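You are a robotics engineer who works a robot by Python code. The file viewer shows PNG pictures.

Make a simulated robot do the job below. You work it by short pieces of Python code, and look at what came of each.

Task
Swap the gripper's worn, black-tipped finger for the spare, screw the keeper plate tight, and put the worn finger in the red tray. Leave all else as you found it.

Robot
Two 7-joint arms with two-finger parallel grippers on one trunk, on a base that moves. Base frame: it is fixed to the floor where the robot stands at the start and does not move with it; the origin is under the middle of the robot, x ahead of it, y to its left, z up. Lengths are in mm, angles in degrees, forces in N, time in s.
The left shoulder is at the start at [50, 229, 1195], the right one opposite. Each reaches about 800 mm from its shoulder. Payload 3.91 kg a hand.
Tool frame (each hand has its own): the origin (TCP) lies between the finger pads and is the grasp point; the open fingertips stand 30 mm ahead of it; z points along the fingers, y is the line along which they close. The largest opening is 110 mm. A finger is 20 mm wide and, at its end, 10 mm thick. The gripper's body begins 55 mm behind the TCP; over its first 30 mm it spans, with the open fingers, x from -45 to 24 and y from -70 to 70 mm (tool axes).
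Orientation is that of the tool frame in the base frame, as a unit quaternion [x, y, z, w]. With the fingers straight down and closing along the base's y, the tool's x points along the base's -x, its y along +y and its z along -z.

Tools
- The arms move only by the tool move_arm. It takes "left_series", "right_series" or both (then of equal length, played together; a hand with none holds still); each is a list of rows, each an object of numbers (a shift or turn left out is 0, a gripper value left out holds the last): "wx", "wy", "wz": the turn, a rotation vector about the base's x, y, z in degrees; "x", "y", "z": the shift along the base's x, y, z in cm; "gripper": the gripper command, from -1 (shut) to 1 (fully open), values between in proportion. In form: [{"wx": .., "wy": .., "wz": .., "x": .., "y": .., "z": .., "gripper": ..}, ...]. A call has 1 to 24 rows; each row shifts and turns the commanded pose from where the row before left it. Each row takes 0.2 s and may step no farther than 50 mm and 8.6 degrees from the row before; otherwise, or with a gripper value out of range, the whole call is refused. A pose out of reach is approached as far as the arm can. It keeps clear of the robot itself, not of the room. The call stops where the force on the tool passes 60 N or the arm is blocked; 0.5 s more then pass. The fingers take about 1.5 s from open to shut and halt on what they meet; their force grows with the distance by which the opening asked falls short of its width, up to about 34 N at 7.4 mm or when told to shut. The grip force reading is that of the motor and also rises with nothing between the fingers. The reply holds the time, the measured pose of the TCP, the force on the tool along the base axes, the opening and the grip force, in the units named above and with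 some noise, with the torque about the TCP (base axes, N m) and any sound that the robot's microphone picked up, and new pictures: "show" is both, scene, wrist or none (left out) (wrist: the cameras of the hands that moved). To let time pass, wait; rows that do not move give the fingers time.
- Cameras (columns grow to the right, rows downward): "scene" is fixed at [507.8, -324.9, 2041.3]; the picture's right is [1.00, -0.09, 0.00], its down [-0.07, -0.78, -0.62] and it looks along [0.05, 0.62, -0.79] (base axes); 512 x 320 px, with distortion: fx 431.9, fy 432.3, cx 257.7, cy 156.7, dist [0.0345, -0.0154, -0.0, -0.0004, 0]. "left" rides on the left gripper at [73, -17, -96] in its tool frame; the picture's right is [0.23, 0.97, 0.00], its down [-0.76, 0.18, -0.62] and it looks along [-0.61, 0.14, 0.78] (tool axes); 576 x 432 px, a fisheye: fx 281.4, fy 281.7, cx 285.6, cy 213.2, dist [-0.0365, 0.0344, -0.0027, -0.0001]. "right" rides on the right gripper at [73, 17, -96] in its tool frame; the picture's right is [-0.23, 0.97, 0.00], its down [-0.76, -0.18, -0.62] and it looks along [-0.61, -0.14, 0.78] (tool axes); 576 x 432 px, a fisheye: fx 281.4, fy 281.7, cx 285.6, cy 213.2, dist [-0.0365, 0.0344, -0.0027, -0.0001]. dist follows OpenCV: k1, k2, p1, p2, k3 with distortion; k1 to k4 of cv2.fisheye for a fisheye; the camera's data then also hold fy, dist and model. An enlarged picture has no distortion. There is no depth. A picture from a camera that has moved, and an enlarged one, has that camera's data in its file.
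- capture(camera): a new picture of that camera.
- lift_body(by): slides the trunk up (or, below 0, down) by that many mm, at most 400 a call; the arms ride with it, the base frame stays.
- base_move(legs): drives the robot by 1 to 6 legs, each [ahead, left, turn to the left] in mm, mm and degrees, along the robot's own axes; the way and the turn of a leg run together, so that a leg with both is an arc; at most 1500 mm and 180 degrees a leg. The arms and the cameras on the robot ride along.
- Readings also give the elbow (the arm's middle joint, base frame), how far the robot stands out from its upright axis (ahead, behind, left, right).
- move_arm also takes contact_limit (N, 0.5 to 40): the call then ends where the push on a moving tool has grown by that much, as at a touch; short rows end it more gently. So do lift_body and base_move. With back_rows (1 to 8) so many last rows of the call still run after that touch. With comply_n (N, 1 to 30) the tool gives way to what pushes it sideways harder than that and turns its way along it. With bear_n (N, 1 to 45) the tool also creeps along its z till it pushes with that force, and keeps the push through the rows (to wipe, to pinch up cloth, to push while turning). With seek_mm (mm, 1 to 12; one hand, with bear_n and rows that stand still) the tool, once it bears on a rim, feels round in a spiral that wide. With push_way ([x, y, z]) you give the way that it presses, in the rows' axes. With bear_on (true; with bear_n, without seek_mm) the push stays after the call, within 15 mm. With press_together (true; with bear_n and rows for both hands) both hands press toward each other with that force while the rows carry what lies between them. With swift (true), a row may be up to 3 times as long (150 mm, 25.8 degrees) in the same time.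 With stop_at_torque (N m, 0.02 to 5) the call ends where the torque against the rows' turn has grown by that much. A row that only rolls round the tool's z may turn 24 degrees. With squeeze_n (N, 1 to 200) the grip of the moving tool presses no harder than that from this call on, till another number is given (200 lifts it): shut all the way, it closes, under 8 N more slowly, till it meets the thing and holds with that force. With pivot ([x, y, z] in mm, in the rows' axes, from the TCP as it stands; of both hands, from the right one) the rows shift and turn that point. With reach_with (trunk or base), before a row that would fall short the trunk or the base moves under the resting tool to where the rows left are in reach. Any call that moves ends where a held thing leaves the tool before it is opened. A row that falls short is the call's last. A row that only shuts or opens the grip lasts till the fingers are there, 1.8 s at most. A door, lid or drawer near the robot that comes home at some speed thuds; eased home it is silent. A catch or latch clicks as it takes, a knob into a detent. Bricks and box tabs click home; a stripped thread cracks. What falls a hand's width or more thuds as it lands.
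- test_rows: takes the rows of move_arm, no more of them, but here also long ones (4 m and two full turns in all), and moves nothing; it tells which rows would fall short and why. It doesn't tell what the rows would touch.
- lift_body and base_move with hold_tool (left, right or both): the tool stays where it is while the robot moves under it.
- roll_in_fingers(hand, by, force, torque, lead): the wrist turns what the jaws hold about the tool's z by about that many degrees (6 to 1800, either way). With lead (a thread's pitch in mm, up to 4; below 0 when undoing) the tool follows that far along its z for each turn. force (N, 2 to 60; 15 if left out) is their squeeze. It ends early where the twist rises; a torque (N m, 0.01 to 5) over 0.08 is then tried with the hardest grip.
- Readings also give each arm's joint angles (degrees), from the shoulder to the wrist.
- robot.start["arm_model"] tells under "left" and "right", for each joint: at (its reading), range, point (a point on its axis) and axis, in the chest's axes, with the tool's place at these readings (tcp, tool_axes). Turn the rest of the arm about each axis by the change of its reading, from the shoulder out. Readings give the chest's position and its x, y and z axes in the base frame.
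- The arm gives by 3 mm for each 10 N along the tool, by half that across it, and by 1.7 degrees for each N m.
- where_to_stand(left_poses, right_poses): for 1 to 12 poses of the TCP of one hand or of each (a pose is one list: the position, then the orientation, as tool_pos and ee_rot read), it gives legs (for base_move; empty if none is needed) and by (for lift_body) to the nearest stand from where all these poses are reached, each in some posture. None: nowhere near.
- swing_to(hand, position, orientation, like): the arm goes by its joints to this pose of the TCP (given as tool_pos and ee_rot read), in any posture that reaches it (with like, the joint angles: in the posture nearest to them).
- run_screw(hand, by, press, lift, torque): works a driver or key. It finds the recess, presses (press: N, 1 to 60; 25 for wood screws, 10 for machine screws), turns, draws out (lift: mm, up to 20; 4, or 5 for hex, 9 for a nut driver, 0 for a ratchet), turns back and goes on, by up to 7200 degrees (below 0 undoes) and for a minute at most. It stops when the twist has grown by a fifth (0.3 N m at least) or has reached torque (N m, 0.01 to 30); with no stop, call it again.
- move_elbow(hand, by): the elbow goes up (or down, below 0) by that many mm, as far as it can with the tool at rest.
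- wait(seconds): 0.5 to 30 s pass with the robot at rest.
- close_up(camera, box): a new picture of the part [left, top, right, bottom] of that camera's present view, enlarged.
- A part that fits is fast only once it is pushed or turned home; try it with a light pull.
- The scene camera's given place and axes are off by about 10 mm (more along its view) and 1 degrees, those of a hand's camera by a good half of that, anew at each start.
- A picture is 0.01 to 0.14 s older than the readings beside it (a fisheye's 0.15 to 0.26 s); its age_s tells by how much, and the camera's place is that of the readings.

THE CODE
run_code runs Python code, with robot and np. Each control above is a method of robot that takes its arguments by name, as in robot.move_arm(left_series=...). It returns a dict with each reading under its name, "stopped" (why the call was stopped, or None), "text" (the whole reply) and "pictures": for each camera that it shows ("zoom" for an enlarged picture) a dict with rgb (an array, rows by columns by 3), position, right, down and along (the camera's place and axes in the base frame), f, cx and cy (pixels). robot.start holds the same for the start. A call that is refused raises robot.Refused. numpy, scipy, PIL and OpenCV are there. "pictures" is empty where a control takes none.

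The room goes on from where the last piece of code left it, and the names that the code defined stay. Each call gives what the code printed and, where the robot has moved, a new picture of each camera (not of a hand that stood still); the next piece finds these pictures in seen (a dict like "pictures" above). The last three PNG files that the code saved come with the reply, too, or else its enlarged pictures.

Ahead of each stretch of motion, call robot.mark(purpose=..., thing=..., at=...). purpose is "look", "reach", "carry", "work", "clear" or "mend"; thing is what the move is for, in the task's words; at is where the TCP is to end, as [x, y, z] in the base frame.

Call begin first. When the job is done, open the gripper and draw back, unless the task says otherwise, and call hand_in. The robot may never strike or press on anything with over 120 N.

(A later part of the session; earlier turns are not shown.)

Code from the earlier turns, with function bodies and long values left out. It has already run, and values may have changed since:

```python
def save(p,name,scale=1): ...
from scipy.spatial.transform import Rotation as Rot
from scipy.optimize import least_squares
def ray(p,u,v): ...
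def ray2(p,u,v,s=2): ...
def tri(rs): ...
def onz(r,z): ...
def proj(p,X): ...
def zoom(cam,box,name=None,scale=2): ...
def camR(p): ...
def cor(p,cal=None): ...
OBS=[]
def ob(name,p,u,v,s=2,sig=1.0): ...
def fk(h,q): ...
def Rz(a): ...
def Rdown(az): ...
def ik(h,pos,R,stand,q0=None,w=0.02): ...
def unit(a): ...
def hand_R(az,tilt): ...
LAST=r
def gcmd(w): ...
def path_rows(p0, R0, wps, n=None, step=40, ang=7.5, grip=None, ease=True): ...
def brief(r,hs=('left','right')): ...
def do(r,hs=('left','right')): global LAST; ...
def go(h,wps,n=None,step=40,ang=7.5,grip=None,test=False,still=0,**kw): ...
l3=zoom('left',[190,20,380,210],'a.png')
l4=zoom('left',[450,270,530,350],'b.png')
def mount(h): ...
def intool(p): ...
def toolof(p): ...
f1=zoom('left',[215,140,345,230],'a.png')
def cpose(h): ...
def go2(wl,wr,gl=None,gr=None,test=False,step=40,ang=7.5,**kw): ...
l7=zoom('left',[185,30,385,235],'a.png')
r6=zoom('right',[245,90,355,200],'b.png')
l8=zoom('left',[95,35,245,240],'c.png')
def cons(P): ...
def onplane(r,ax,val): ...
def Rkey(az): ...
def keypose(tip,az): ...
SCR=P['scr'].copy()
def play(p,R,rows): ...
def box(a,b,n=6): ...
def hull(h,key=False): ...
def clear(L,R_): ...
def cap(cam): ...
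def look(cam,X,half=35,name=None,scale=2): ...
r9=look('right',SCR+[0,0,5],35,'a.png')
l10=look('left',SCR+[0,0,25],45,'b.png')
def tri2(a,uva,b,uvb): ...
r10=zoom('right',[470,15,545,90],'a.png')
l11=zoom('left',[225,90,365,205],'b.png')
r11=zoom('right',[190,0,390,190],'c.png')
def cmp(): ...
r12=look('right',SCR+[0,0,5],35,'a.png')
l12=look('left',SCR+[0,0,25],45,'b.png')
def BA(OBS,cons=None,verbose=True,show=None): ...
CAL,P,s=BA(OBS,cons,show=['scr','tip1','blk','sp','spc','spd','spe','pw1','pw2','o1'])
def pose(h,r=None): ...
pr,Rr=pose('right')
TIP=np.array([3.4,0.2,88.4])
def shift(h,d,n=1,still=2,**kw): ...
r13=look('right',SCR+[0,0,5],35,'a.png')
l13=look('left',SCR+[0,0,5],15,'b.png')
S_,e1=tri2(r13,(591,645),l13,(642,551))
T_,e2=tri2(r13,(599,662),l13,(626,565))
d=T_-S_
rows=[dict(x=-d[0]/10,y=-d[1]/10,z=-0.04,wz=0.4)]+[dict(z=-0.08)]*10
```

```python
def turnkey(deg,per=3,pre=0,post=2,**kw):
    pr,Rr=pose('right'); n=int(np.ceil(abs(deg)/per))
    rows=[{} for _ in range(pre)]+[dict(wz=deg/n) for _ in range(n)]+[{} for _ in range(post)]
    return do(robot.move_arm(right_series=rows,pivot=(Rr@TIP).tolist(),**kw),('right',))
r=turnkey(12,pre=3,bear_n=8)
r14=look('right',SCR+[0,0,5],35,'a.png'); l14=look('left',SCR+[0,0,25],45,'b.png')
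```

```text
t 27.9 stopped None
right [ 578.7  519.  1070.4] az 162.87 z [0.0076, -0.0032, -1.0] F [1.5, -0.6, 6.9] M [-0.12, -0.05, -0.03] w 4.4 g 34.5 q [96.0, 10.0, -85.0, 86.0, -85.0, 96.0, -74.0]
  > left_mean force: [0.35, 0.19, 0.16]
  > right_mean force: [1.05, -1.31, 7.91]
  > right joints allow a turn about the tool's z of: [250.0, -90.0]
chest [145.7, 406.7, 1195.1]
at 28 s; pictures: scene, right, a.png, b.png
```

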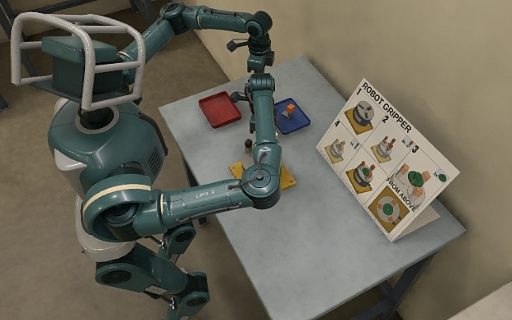

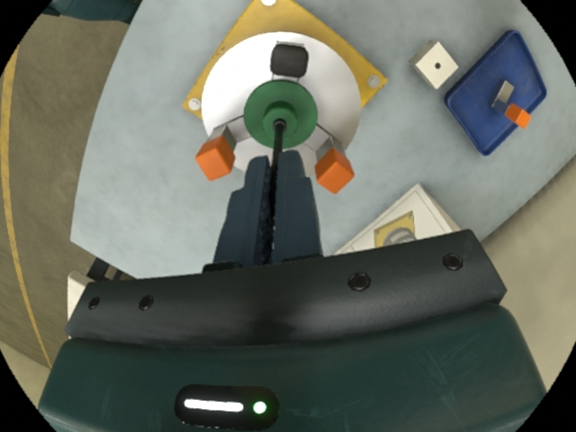

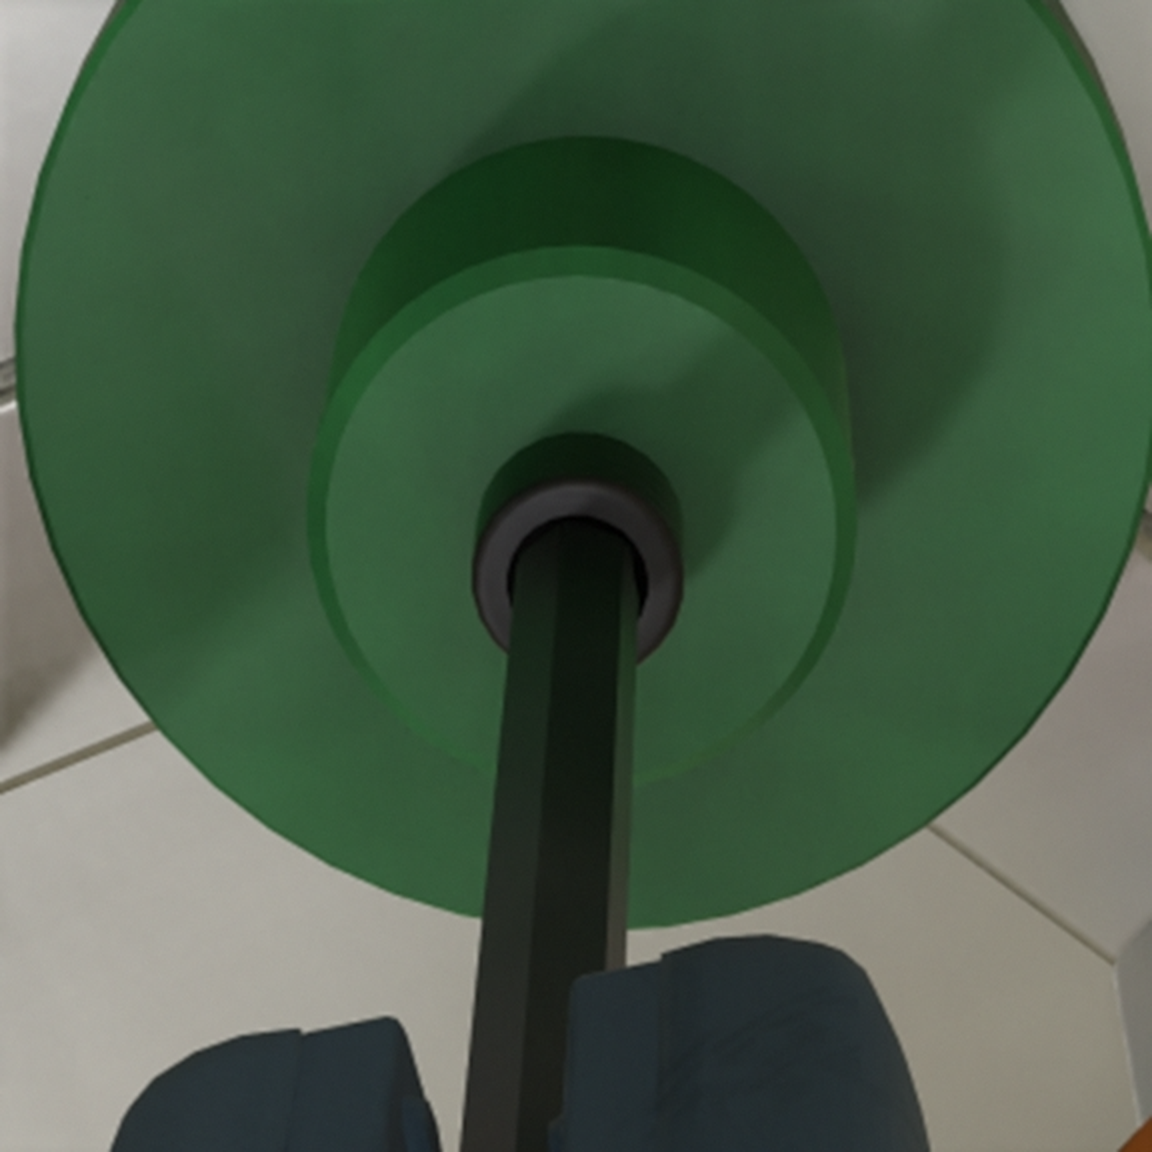

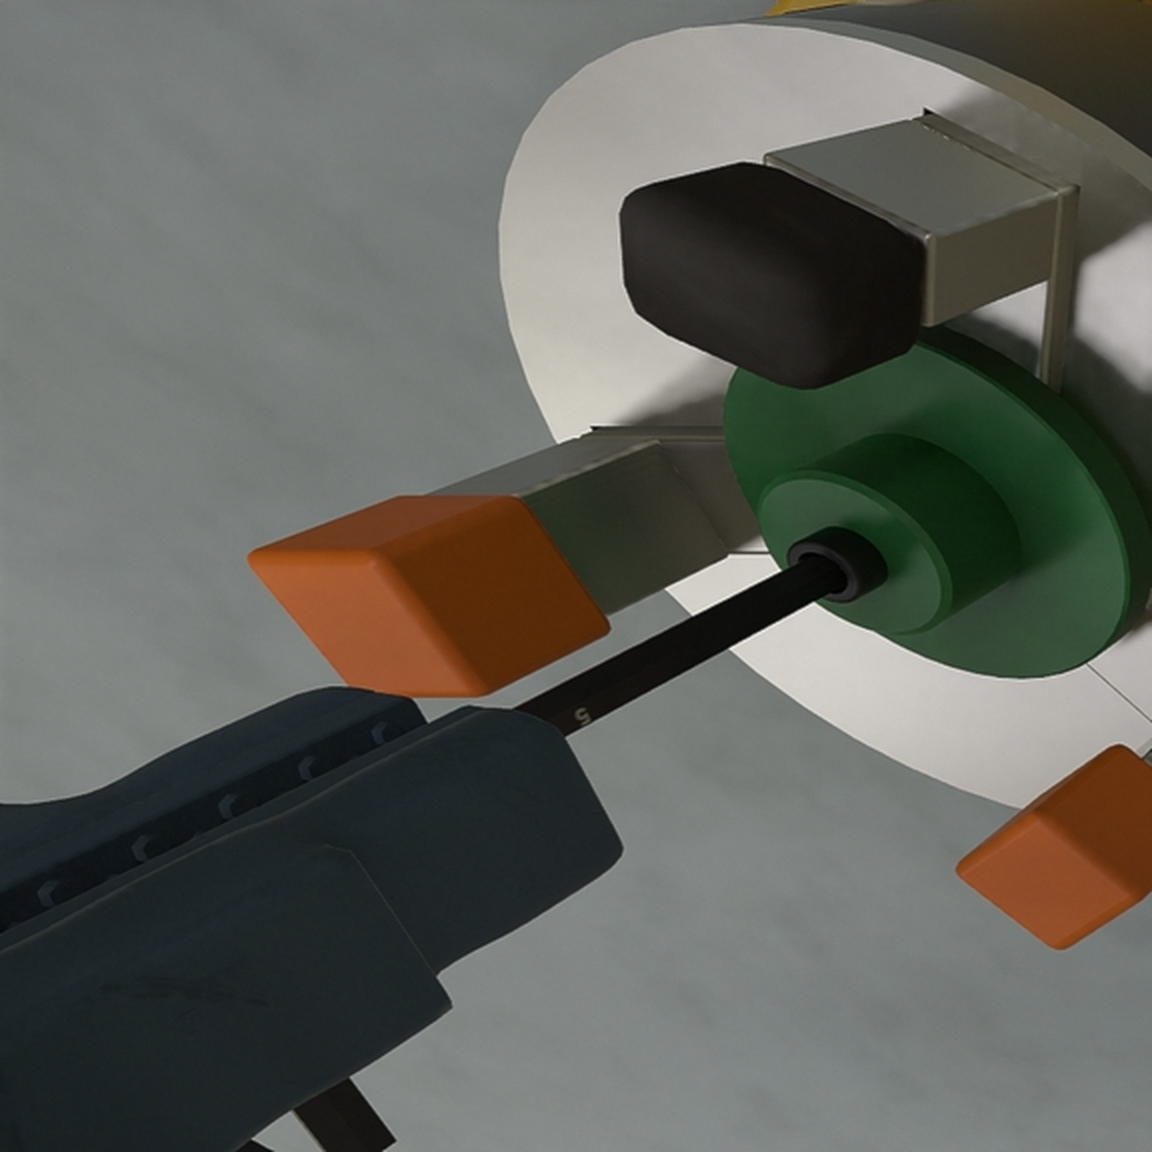

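```python
r=turnkey(12,bear_n=8,post=0)
r14=look('right',SCR+[0,0,5],35,'a.png')
```

```text
t 29.2 stopped None
right [ 578.9  519.1 1069.9] az 175.30 z [0.0061, 0.0018, -1.0] F [0.9, -0.8, 5.6] M [-0.08, -0.1, -0.06] w 4.4 g 33.3 q [95.0, 10.0, -85.0, 86.0, -86.0, 96.0, -87.0]
  > right joints allow a turn about the tool's z of: [260.0, -80.0]
chest [145.9, 406.9, 1195.1]
at 29 s; pictures: scene, right, a.png
```

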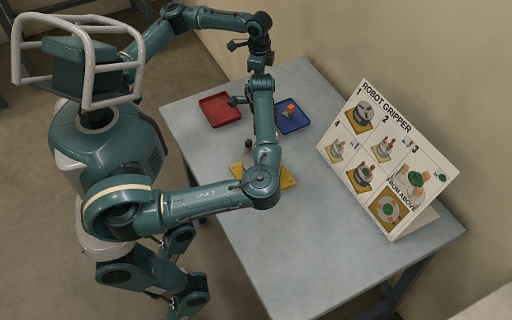

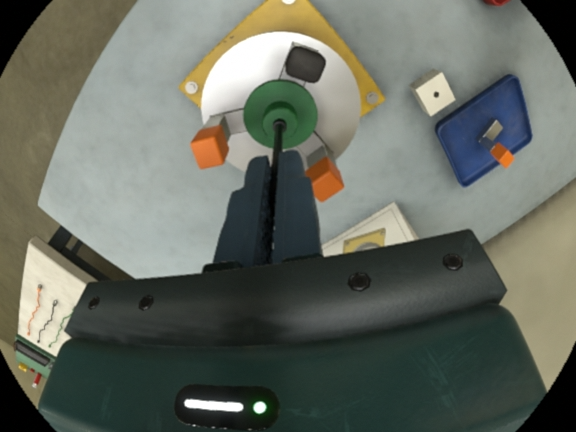

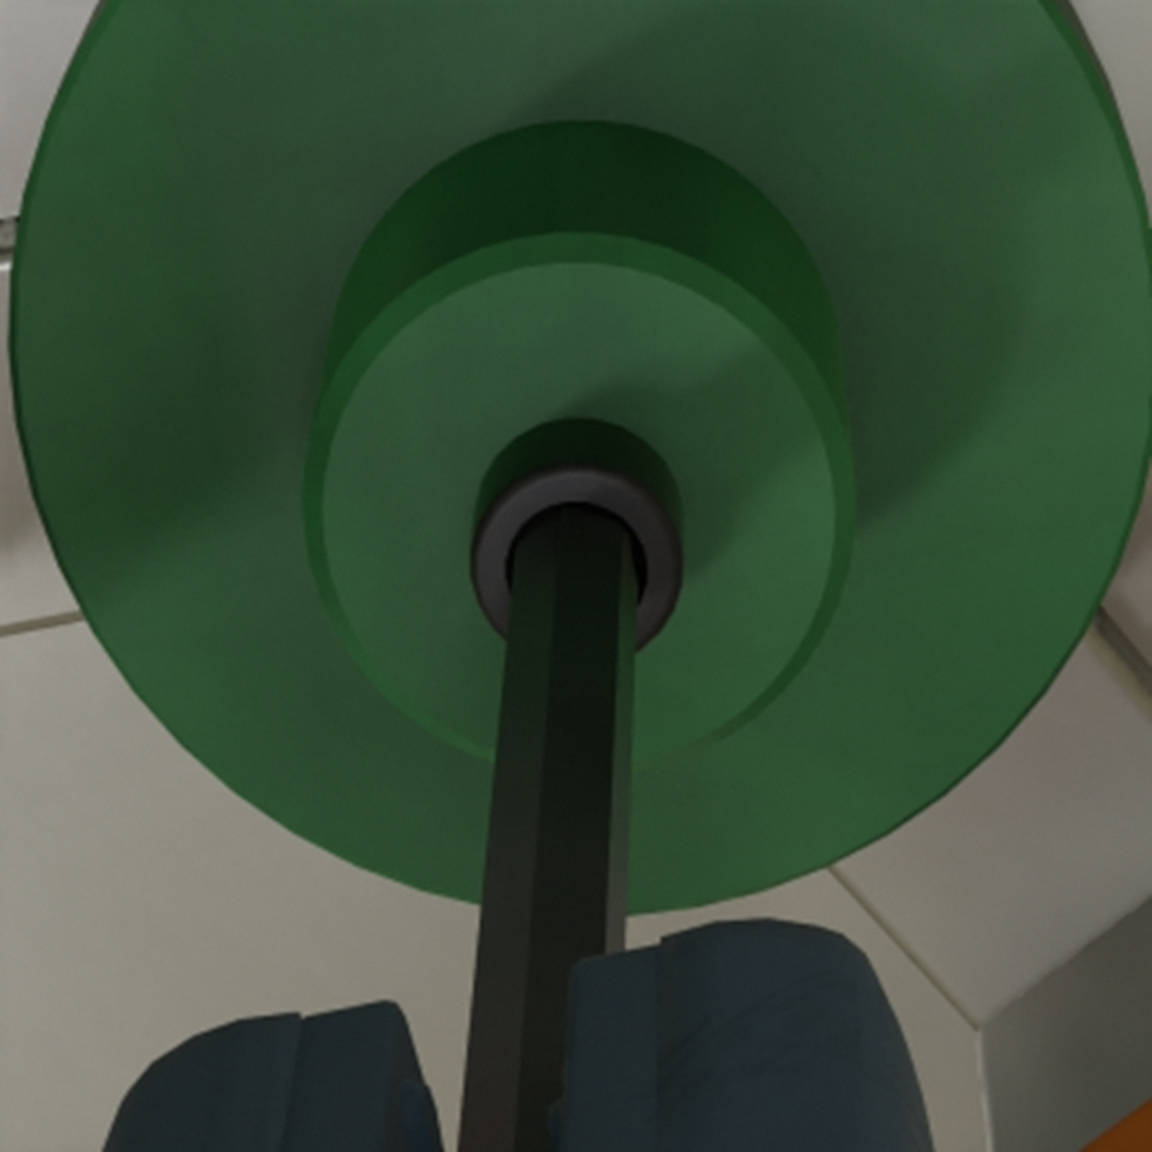

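```python
r=turnkey(66,per=6,bear_n=8,post=0,stop_at_torque=0.25)
r14=look('right',SCR+[0,0,5],35,'a.png'); l14=look('left',SCR+[0,0,5],15,'b.png')
```

```text
t 31.9 stopped None
right [ 577.6  521.2 1069.3] az 241.08 z [0.002, -0.0034, -1.0] F [1.7, -3.2, 6.8] M [-0.21, -0.16, 0.01] w 4.4 g 33.8 q [94.0, 10.0, -83.0, 86.0, -87.0, 98.0, -152.0]
  > right joints allow a turn about the tool's z of: [360.0, -20.0]
chest [145.8, 406.7, 1195.1]
at 32 s; pictures: scene, right, a.png, b.png
```

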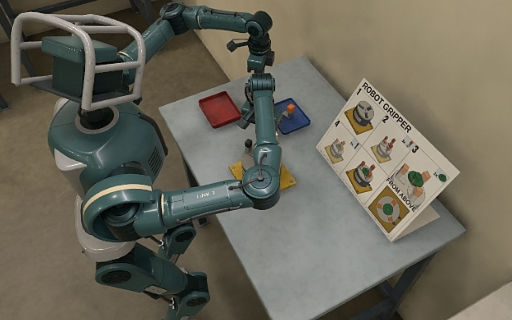

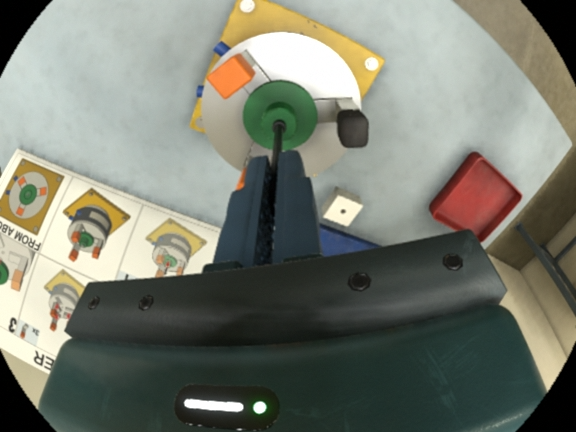

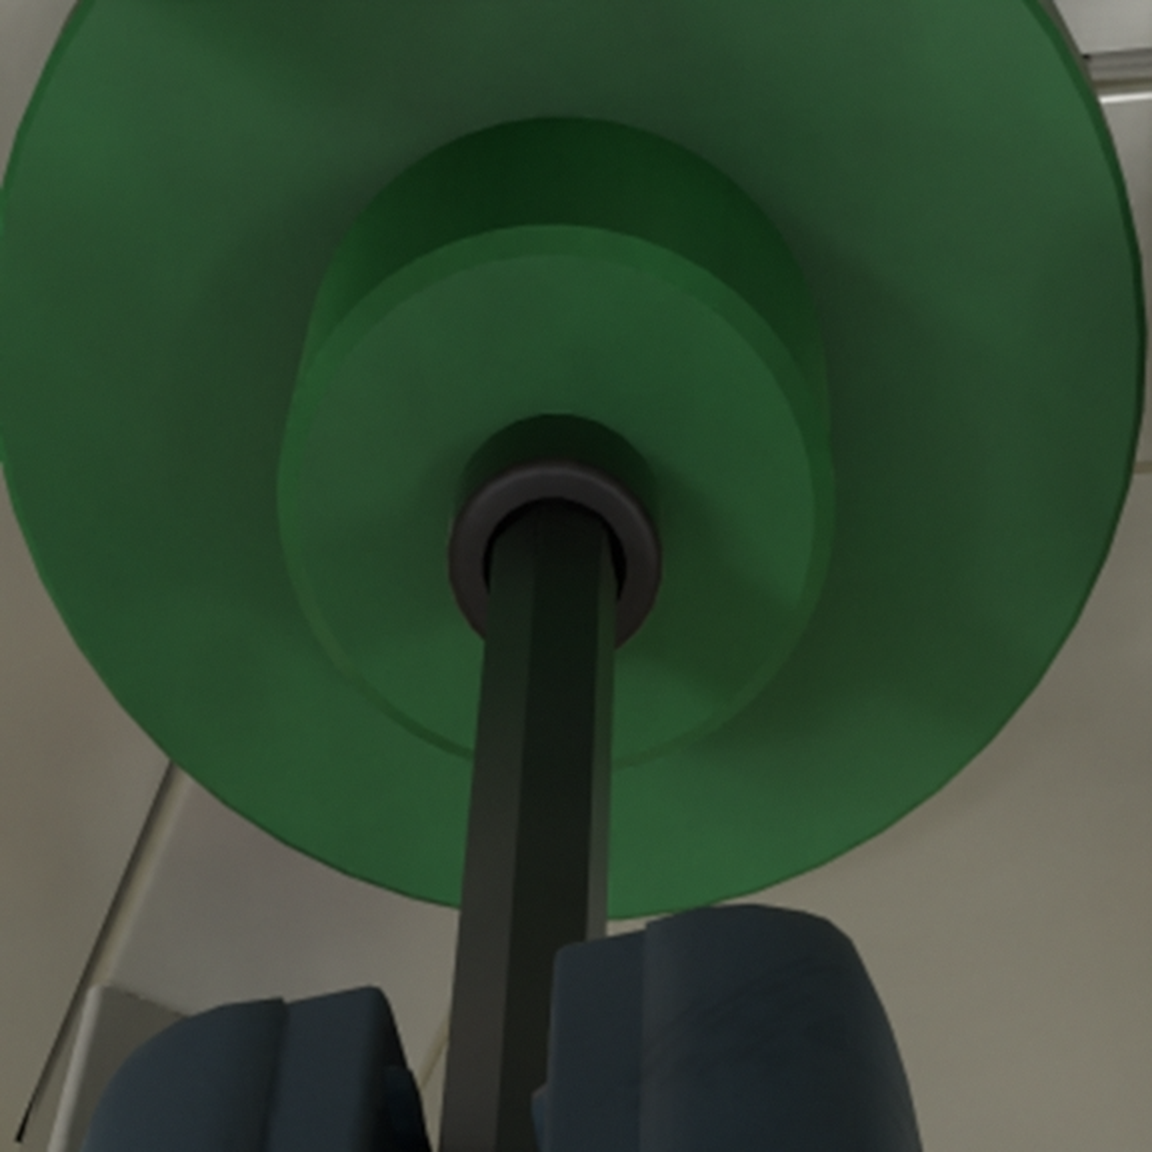

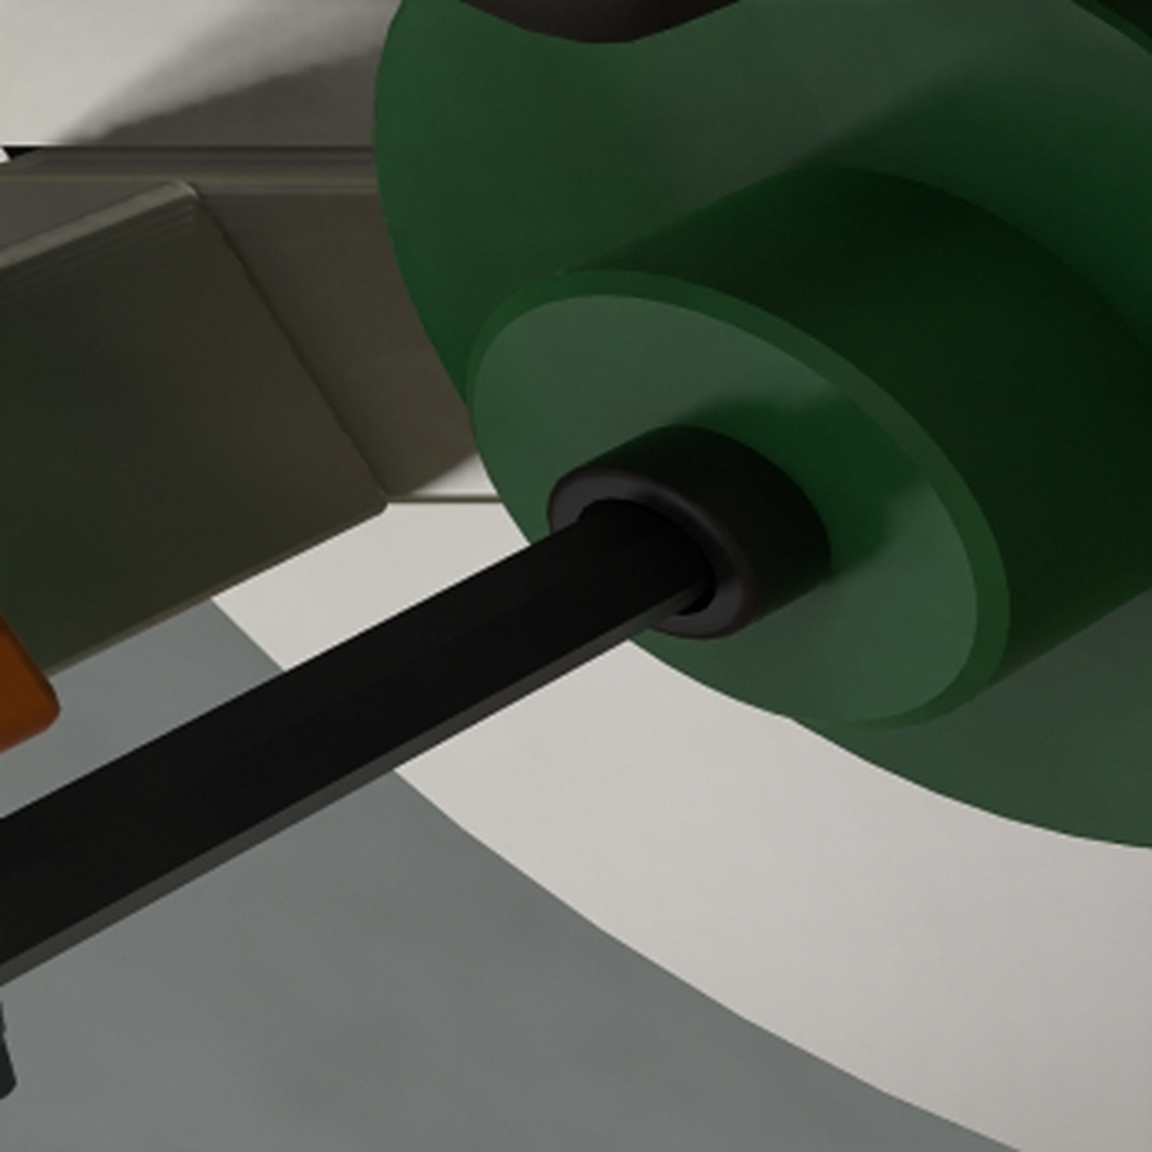

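```python
pl,Rl=pose('left');pr,Rr=pose('right')
wr=[(pr+[0,-0.5,42],Rr),([690,345,1090],Rr)]
wl=[([SCR[0]+2,SCR[1]+25,1060],Rdown(160)),([SCR[0],SCR[1],1022],Rdown(160))]
R_=[dict(z=0.8,y=-0.05)]+path_rows(pr+[0,-.5,8],Rr,wr,step=35); L=path_rows(pl,Rl,wl,step=35,grip=20)
L=[{}]*4+L; n=max(len(L),len(R_))+2; L+=[{}]*(n-len(L)); R_+=[{}]*(n-len(R_))
print(n,clear(L,R_),robot.test_rows(left_series=L,right_series=R_)['text'])
if min(clear(L,R_))>30:
    robot.mark(purpose='reach',thing='keeper plate screw',at=[float(SCR[0]),float(SCR[1]),1008])
    r=do(robot.move_arm(left_series=L,right_series=R_))
    l15=look('left',SCR+[0,0,3],45,'a.png'); r15=look('right',SCR+[0,0,5],30,'b.png')
```

```text
13 [53, 54, 86, 119, 124, 122, 122, 127, 100, 80, 67, 67, 67] right hand would fall short: row 7, 8 (row 7: joint 7 at its end (1 is at the shoulder); short by 6.0 mm and 0.0 degrees; another posture of the arm reaches the last pose; with reach_with the robot looks for a place from which the rows are in reach)
t 33.9 stopped None
left [ 584.4  632.6 1084.3] az 160.08 z [0.0, 0.0, -1.0] F [0.4, 0.9, 0.3] M [-0.02, -0.01, 0.0] w 20.6 g 0.0 q [98.0, 33.0, -86.0, 94.0, 97.0, -98.0, 30.0]
right [ 667.9  378.1 1092.3] az 241.18 z [-0.0013, 0.0062, -1.0] F [0.4, -0.2, -0.4] M [-0.01, -0.01, 0.03] w 4.4 g 34.3 q [91.0, 30.0, -76.0, 87.0, -90.0, 105.0, -172.0]
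  > right hand out of reach, approached as far as the arm can: row 7 (row 7: joint 7 at its end (1 is at the shoulder); short by 6.0 mm and 0.0 degrees)
  > left joints allow a turn about the tool's z of: [200.0, -140.0]
  > right joints allow a turn about the tool's z of: [340.0, 0.0]
chest [145.5, 406.7, 1192.6]
at 34 s; pictures: scene, right, left, a.png, b.png
```

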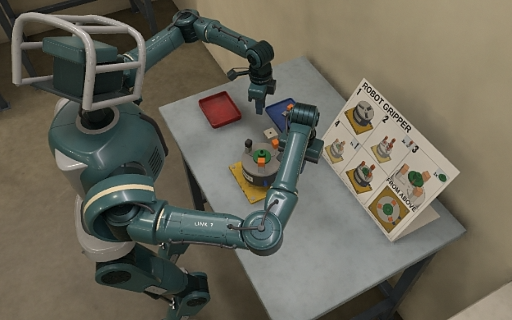

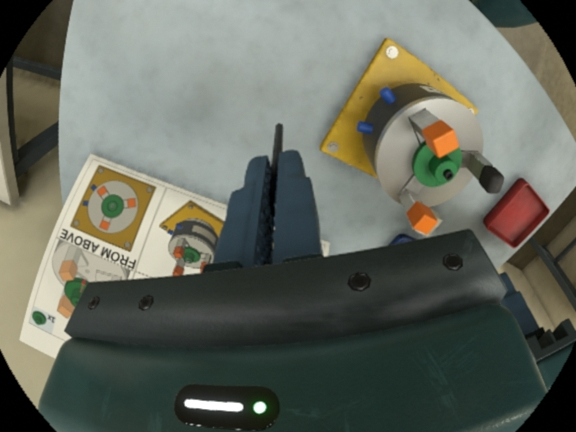

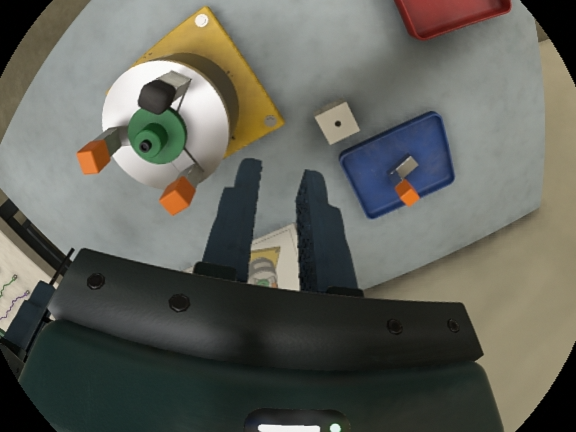

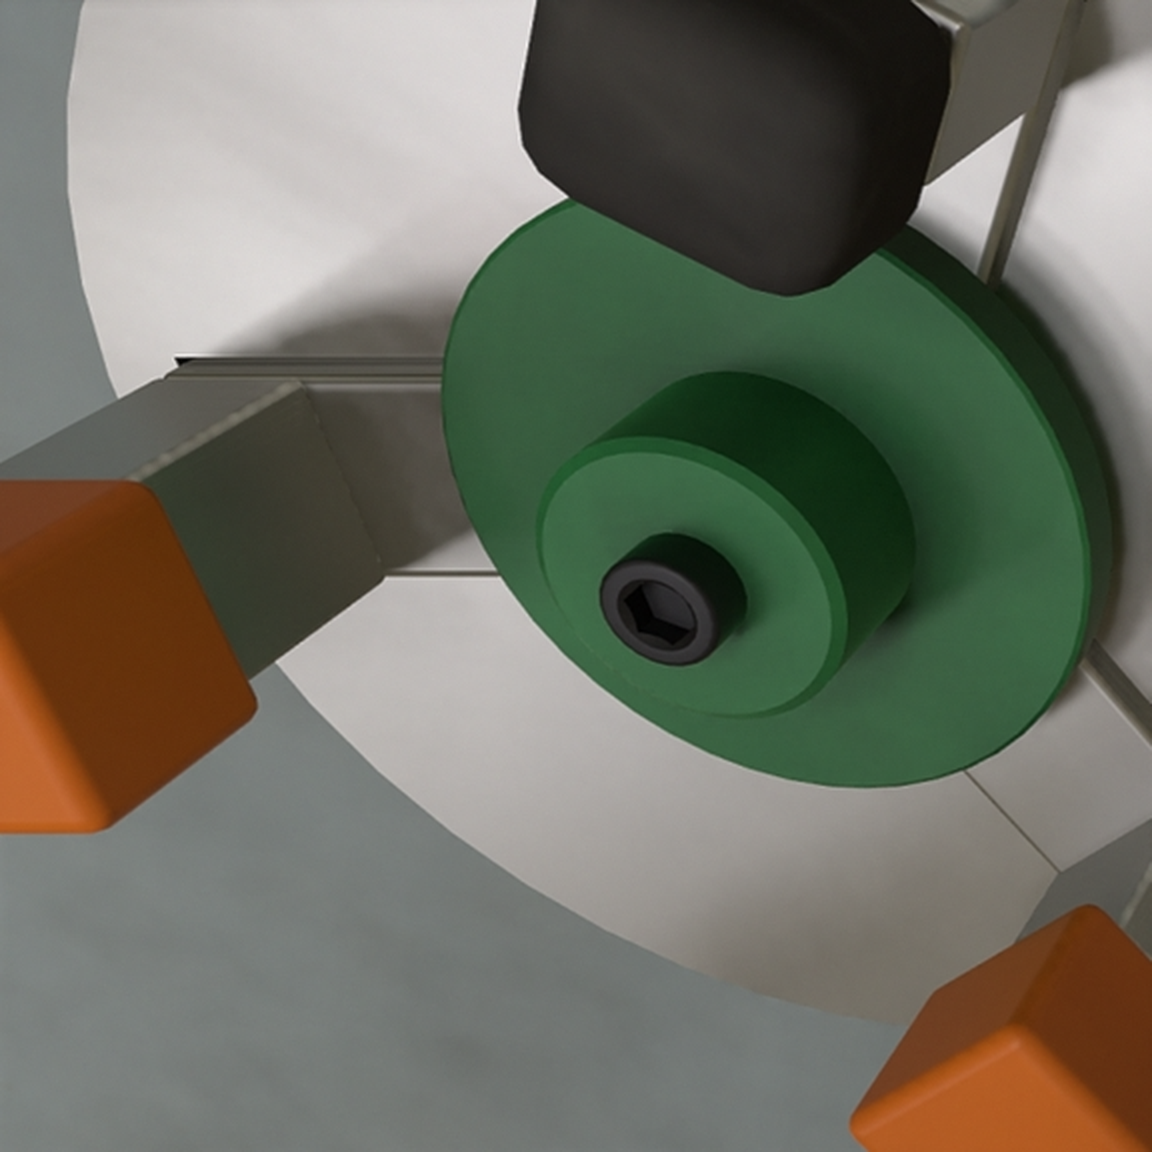

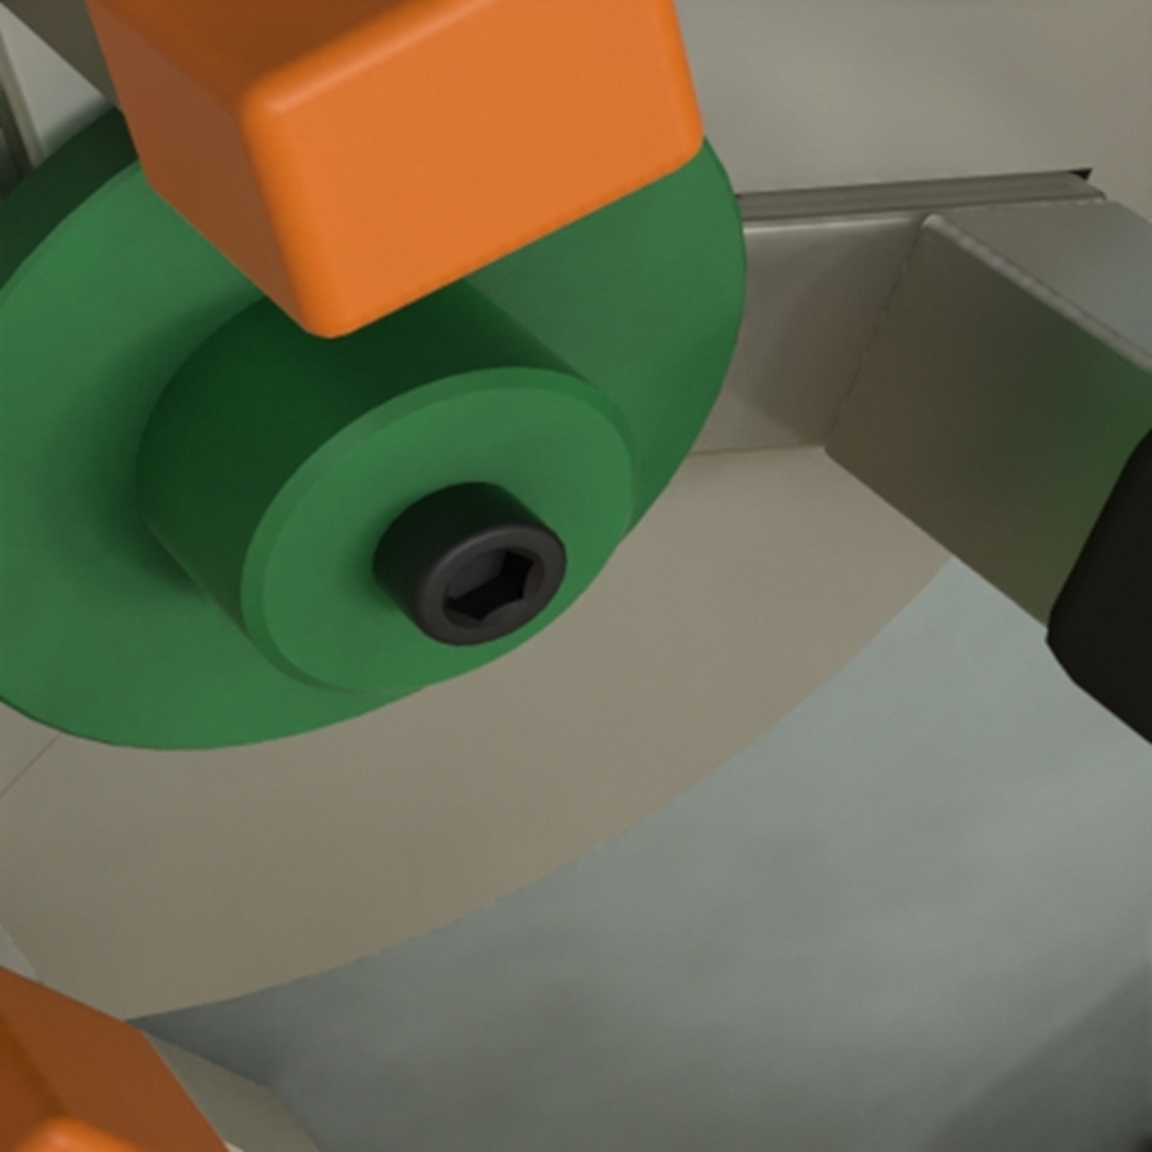

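```python
def hexaz(p,c,cs,z=None):
    z=z or SCR[2]; q=cor(p); cc=onz(ray2(q,*c),z); out=[]
    for uv in cs:
        d=onz(ray2(q,*uv),z)-cc; out.append((round(float(np.hypot(*d[:2])),2),round(float(np.degrees(np.arctan2(d[1],d[0]))%60),1)))
    return out
print(hexaz(l15,(657,613),[(620,601),(635,633),(673,644),(696,626),(642,581)]))
def both(wl,wr,gl=None,gr=None,dl=0,dr=0,still=2,step=35,minc=30,test=False,**kw):
    L=[{}]*dl+path_rows(*pose('left'),wl,step=step,grip=gl); R_=[{}]*dr+path_rows(*pose('right'),wr,step=step,grip=gr)
    n=max(len(L),len(R_))+still; L+=[{}]*(n-len(L)); R_+=[{}]*(n-len(R_))
    t=robot.test_rows(left_series=L,right_series=R_)['text']; c=clear(L,R_); print(n,c,t)
    if not test and 'every row' in t and min(c)>=minc: return do(robot.move_arm(left_series=L,right_series=R_,**kw))
SCR=P['scr'].copy()
r=both([([SCR[0]+1,SCR[1]+12,1052],Rdown(160)),([SCR[0],SCR[1],1018],Rdown(160))],[([685,350,1088],Rdown(226))],gl=20)
l15=look('left',SCR+[0,0,3],45,'a.png'); r15=look('right',SCR+[0,0,5],30,'b.png')
```

```text
[(3.0, 1.7), (3.14, 58.5), (2.87, 0.8), (3.19, 1.1), (2.89, 58.2)]
7 [104, 93, 84, 62, 53, 53, 53] every row is in reach
t 35.4 stopped None
left [ 576.9  517.  1017.3] az 159.96 z [-0.002, 0.0003, -1.0] F [0.3, 0.2, -0.2] M [-0.02, 0.01, -0.06] w 20.6 g 0.0 q [91.0, 18.0, -89.0, 93.0, 91.0, -91.0, 43.0]
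right [ 683.8  351.6 1087.2] az 226.05 z [0.0, 0.0, -1.0] F [-0.9, -0.2, -0.4] M [0.0, 0.0, 0.01] w 4.4 g 33.9 q [93.0, 34.0, -79.0, 85.0, -89.0, 102.0, -162.0]
  > left_mean force: [0.2, -0.04, -0.95]
  > right_mean force: [-0.25, -0.21, -0.63]
  > left joints allow a turn about the tool's z of: [210.0, -130.0]
  > right joints allow a turn about the tool's z of: [330.0, -10.0]
chest [146.0, 405.6, 1195.1]
at 35 s; pictures: scene, right, left, a.png, b.png
```

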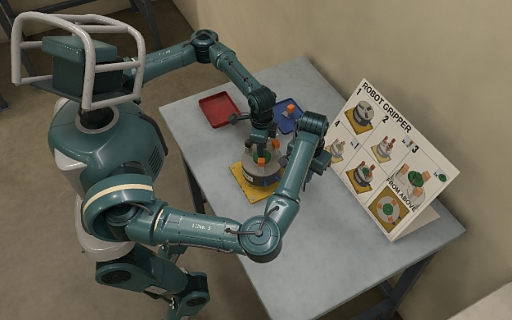

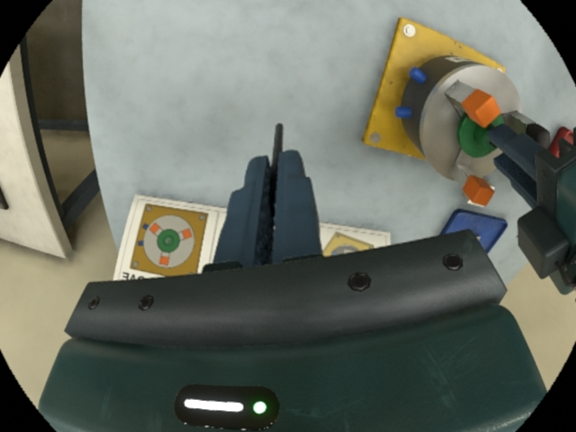

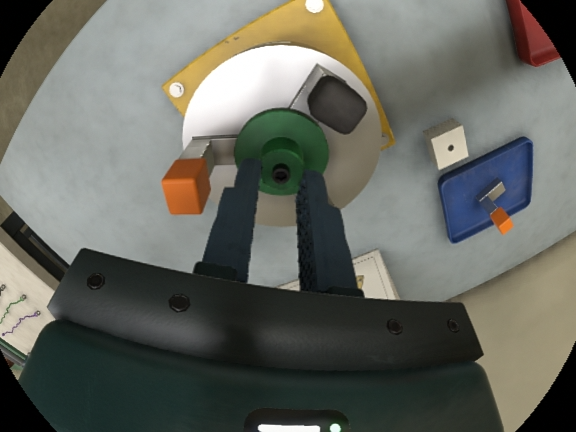

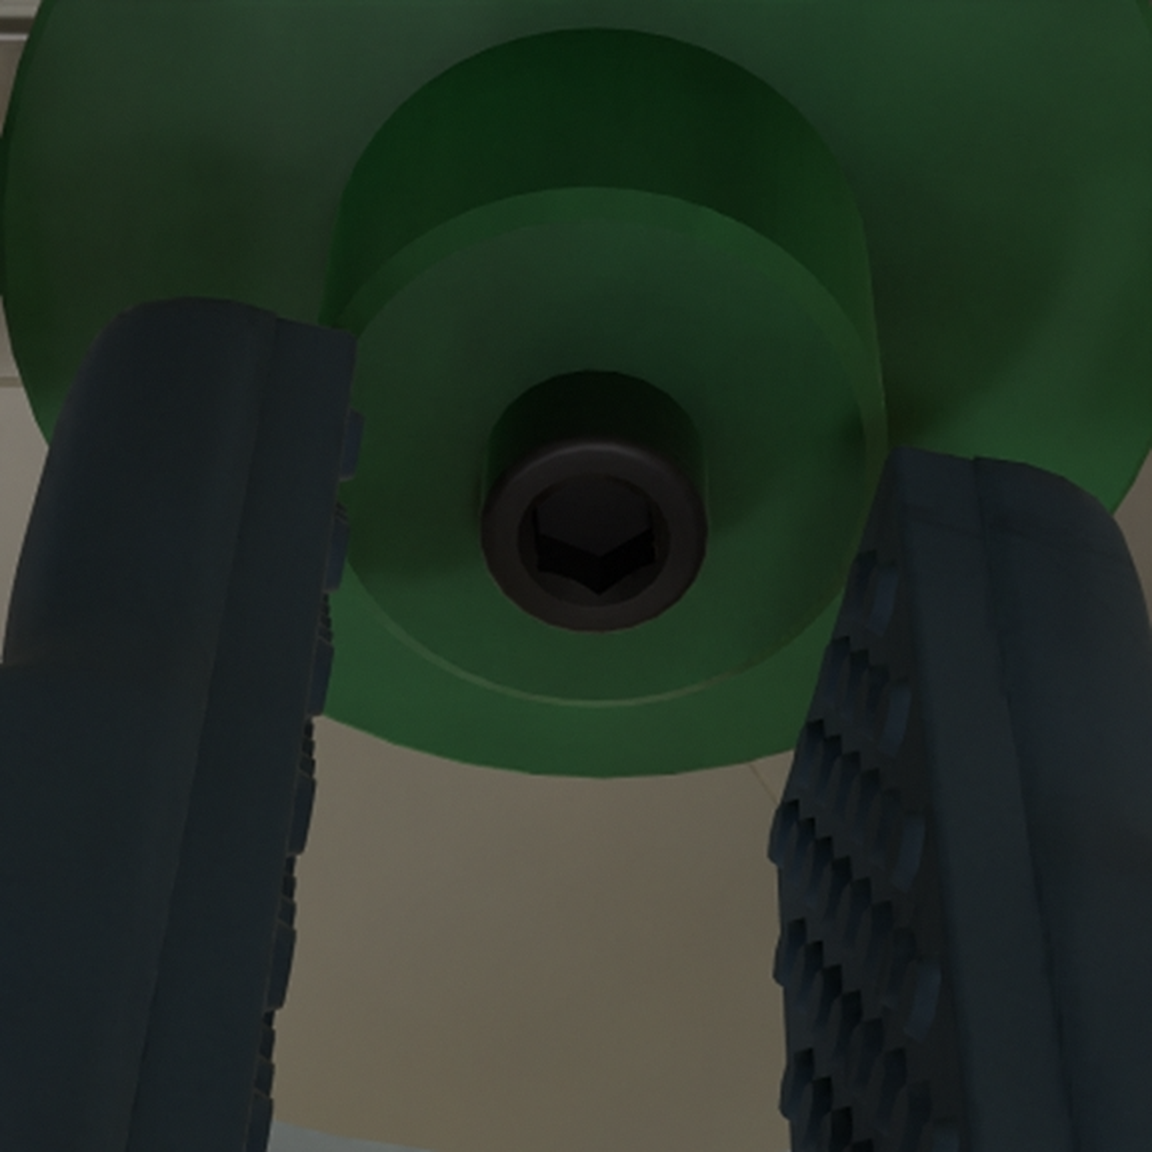

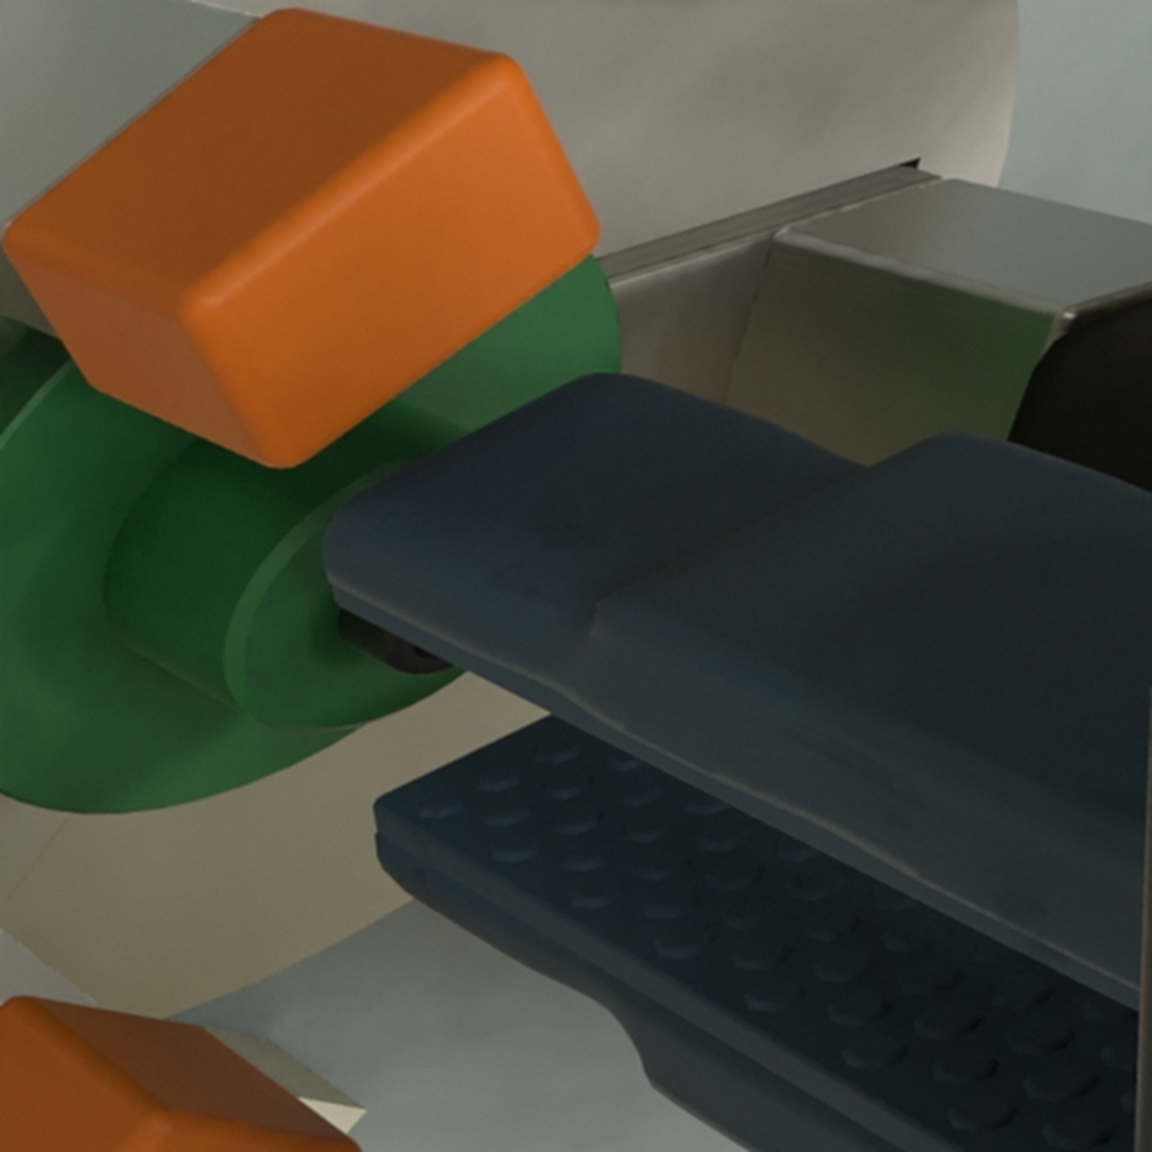

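```python
t=cor(intool(l15)); print(onz(ray2(t,594,541),33.9)); 
a=onz(ray2(t,481,527),34.6);b=onz(ray2(t,708,527),34.6); print(np.linalg.norm(a-b))
l16=zoom('left',[150,0,400,230],'a.png'); l17=zoom('left',[420,110,530,245],'b.png'); cmp()
```

```text
[ 0.28  0.58 33.9 ]
9.762295451737232
left [ 576.9  517.  1017.3] [ 0.72  2.36 -1.  ] [0.08 0.03 0.03]
right [ 683.8  351.6 1087.2] [3.01 0.93 0.69] [ 0.01 -0.08 -0.05]
at 35 s; pictures: a.png, b.png
```

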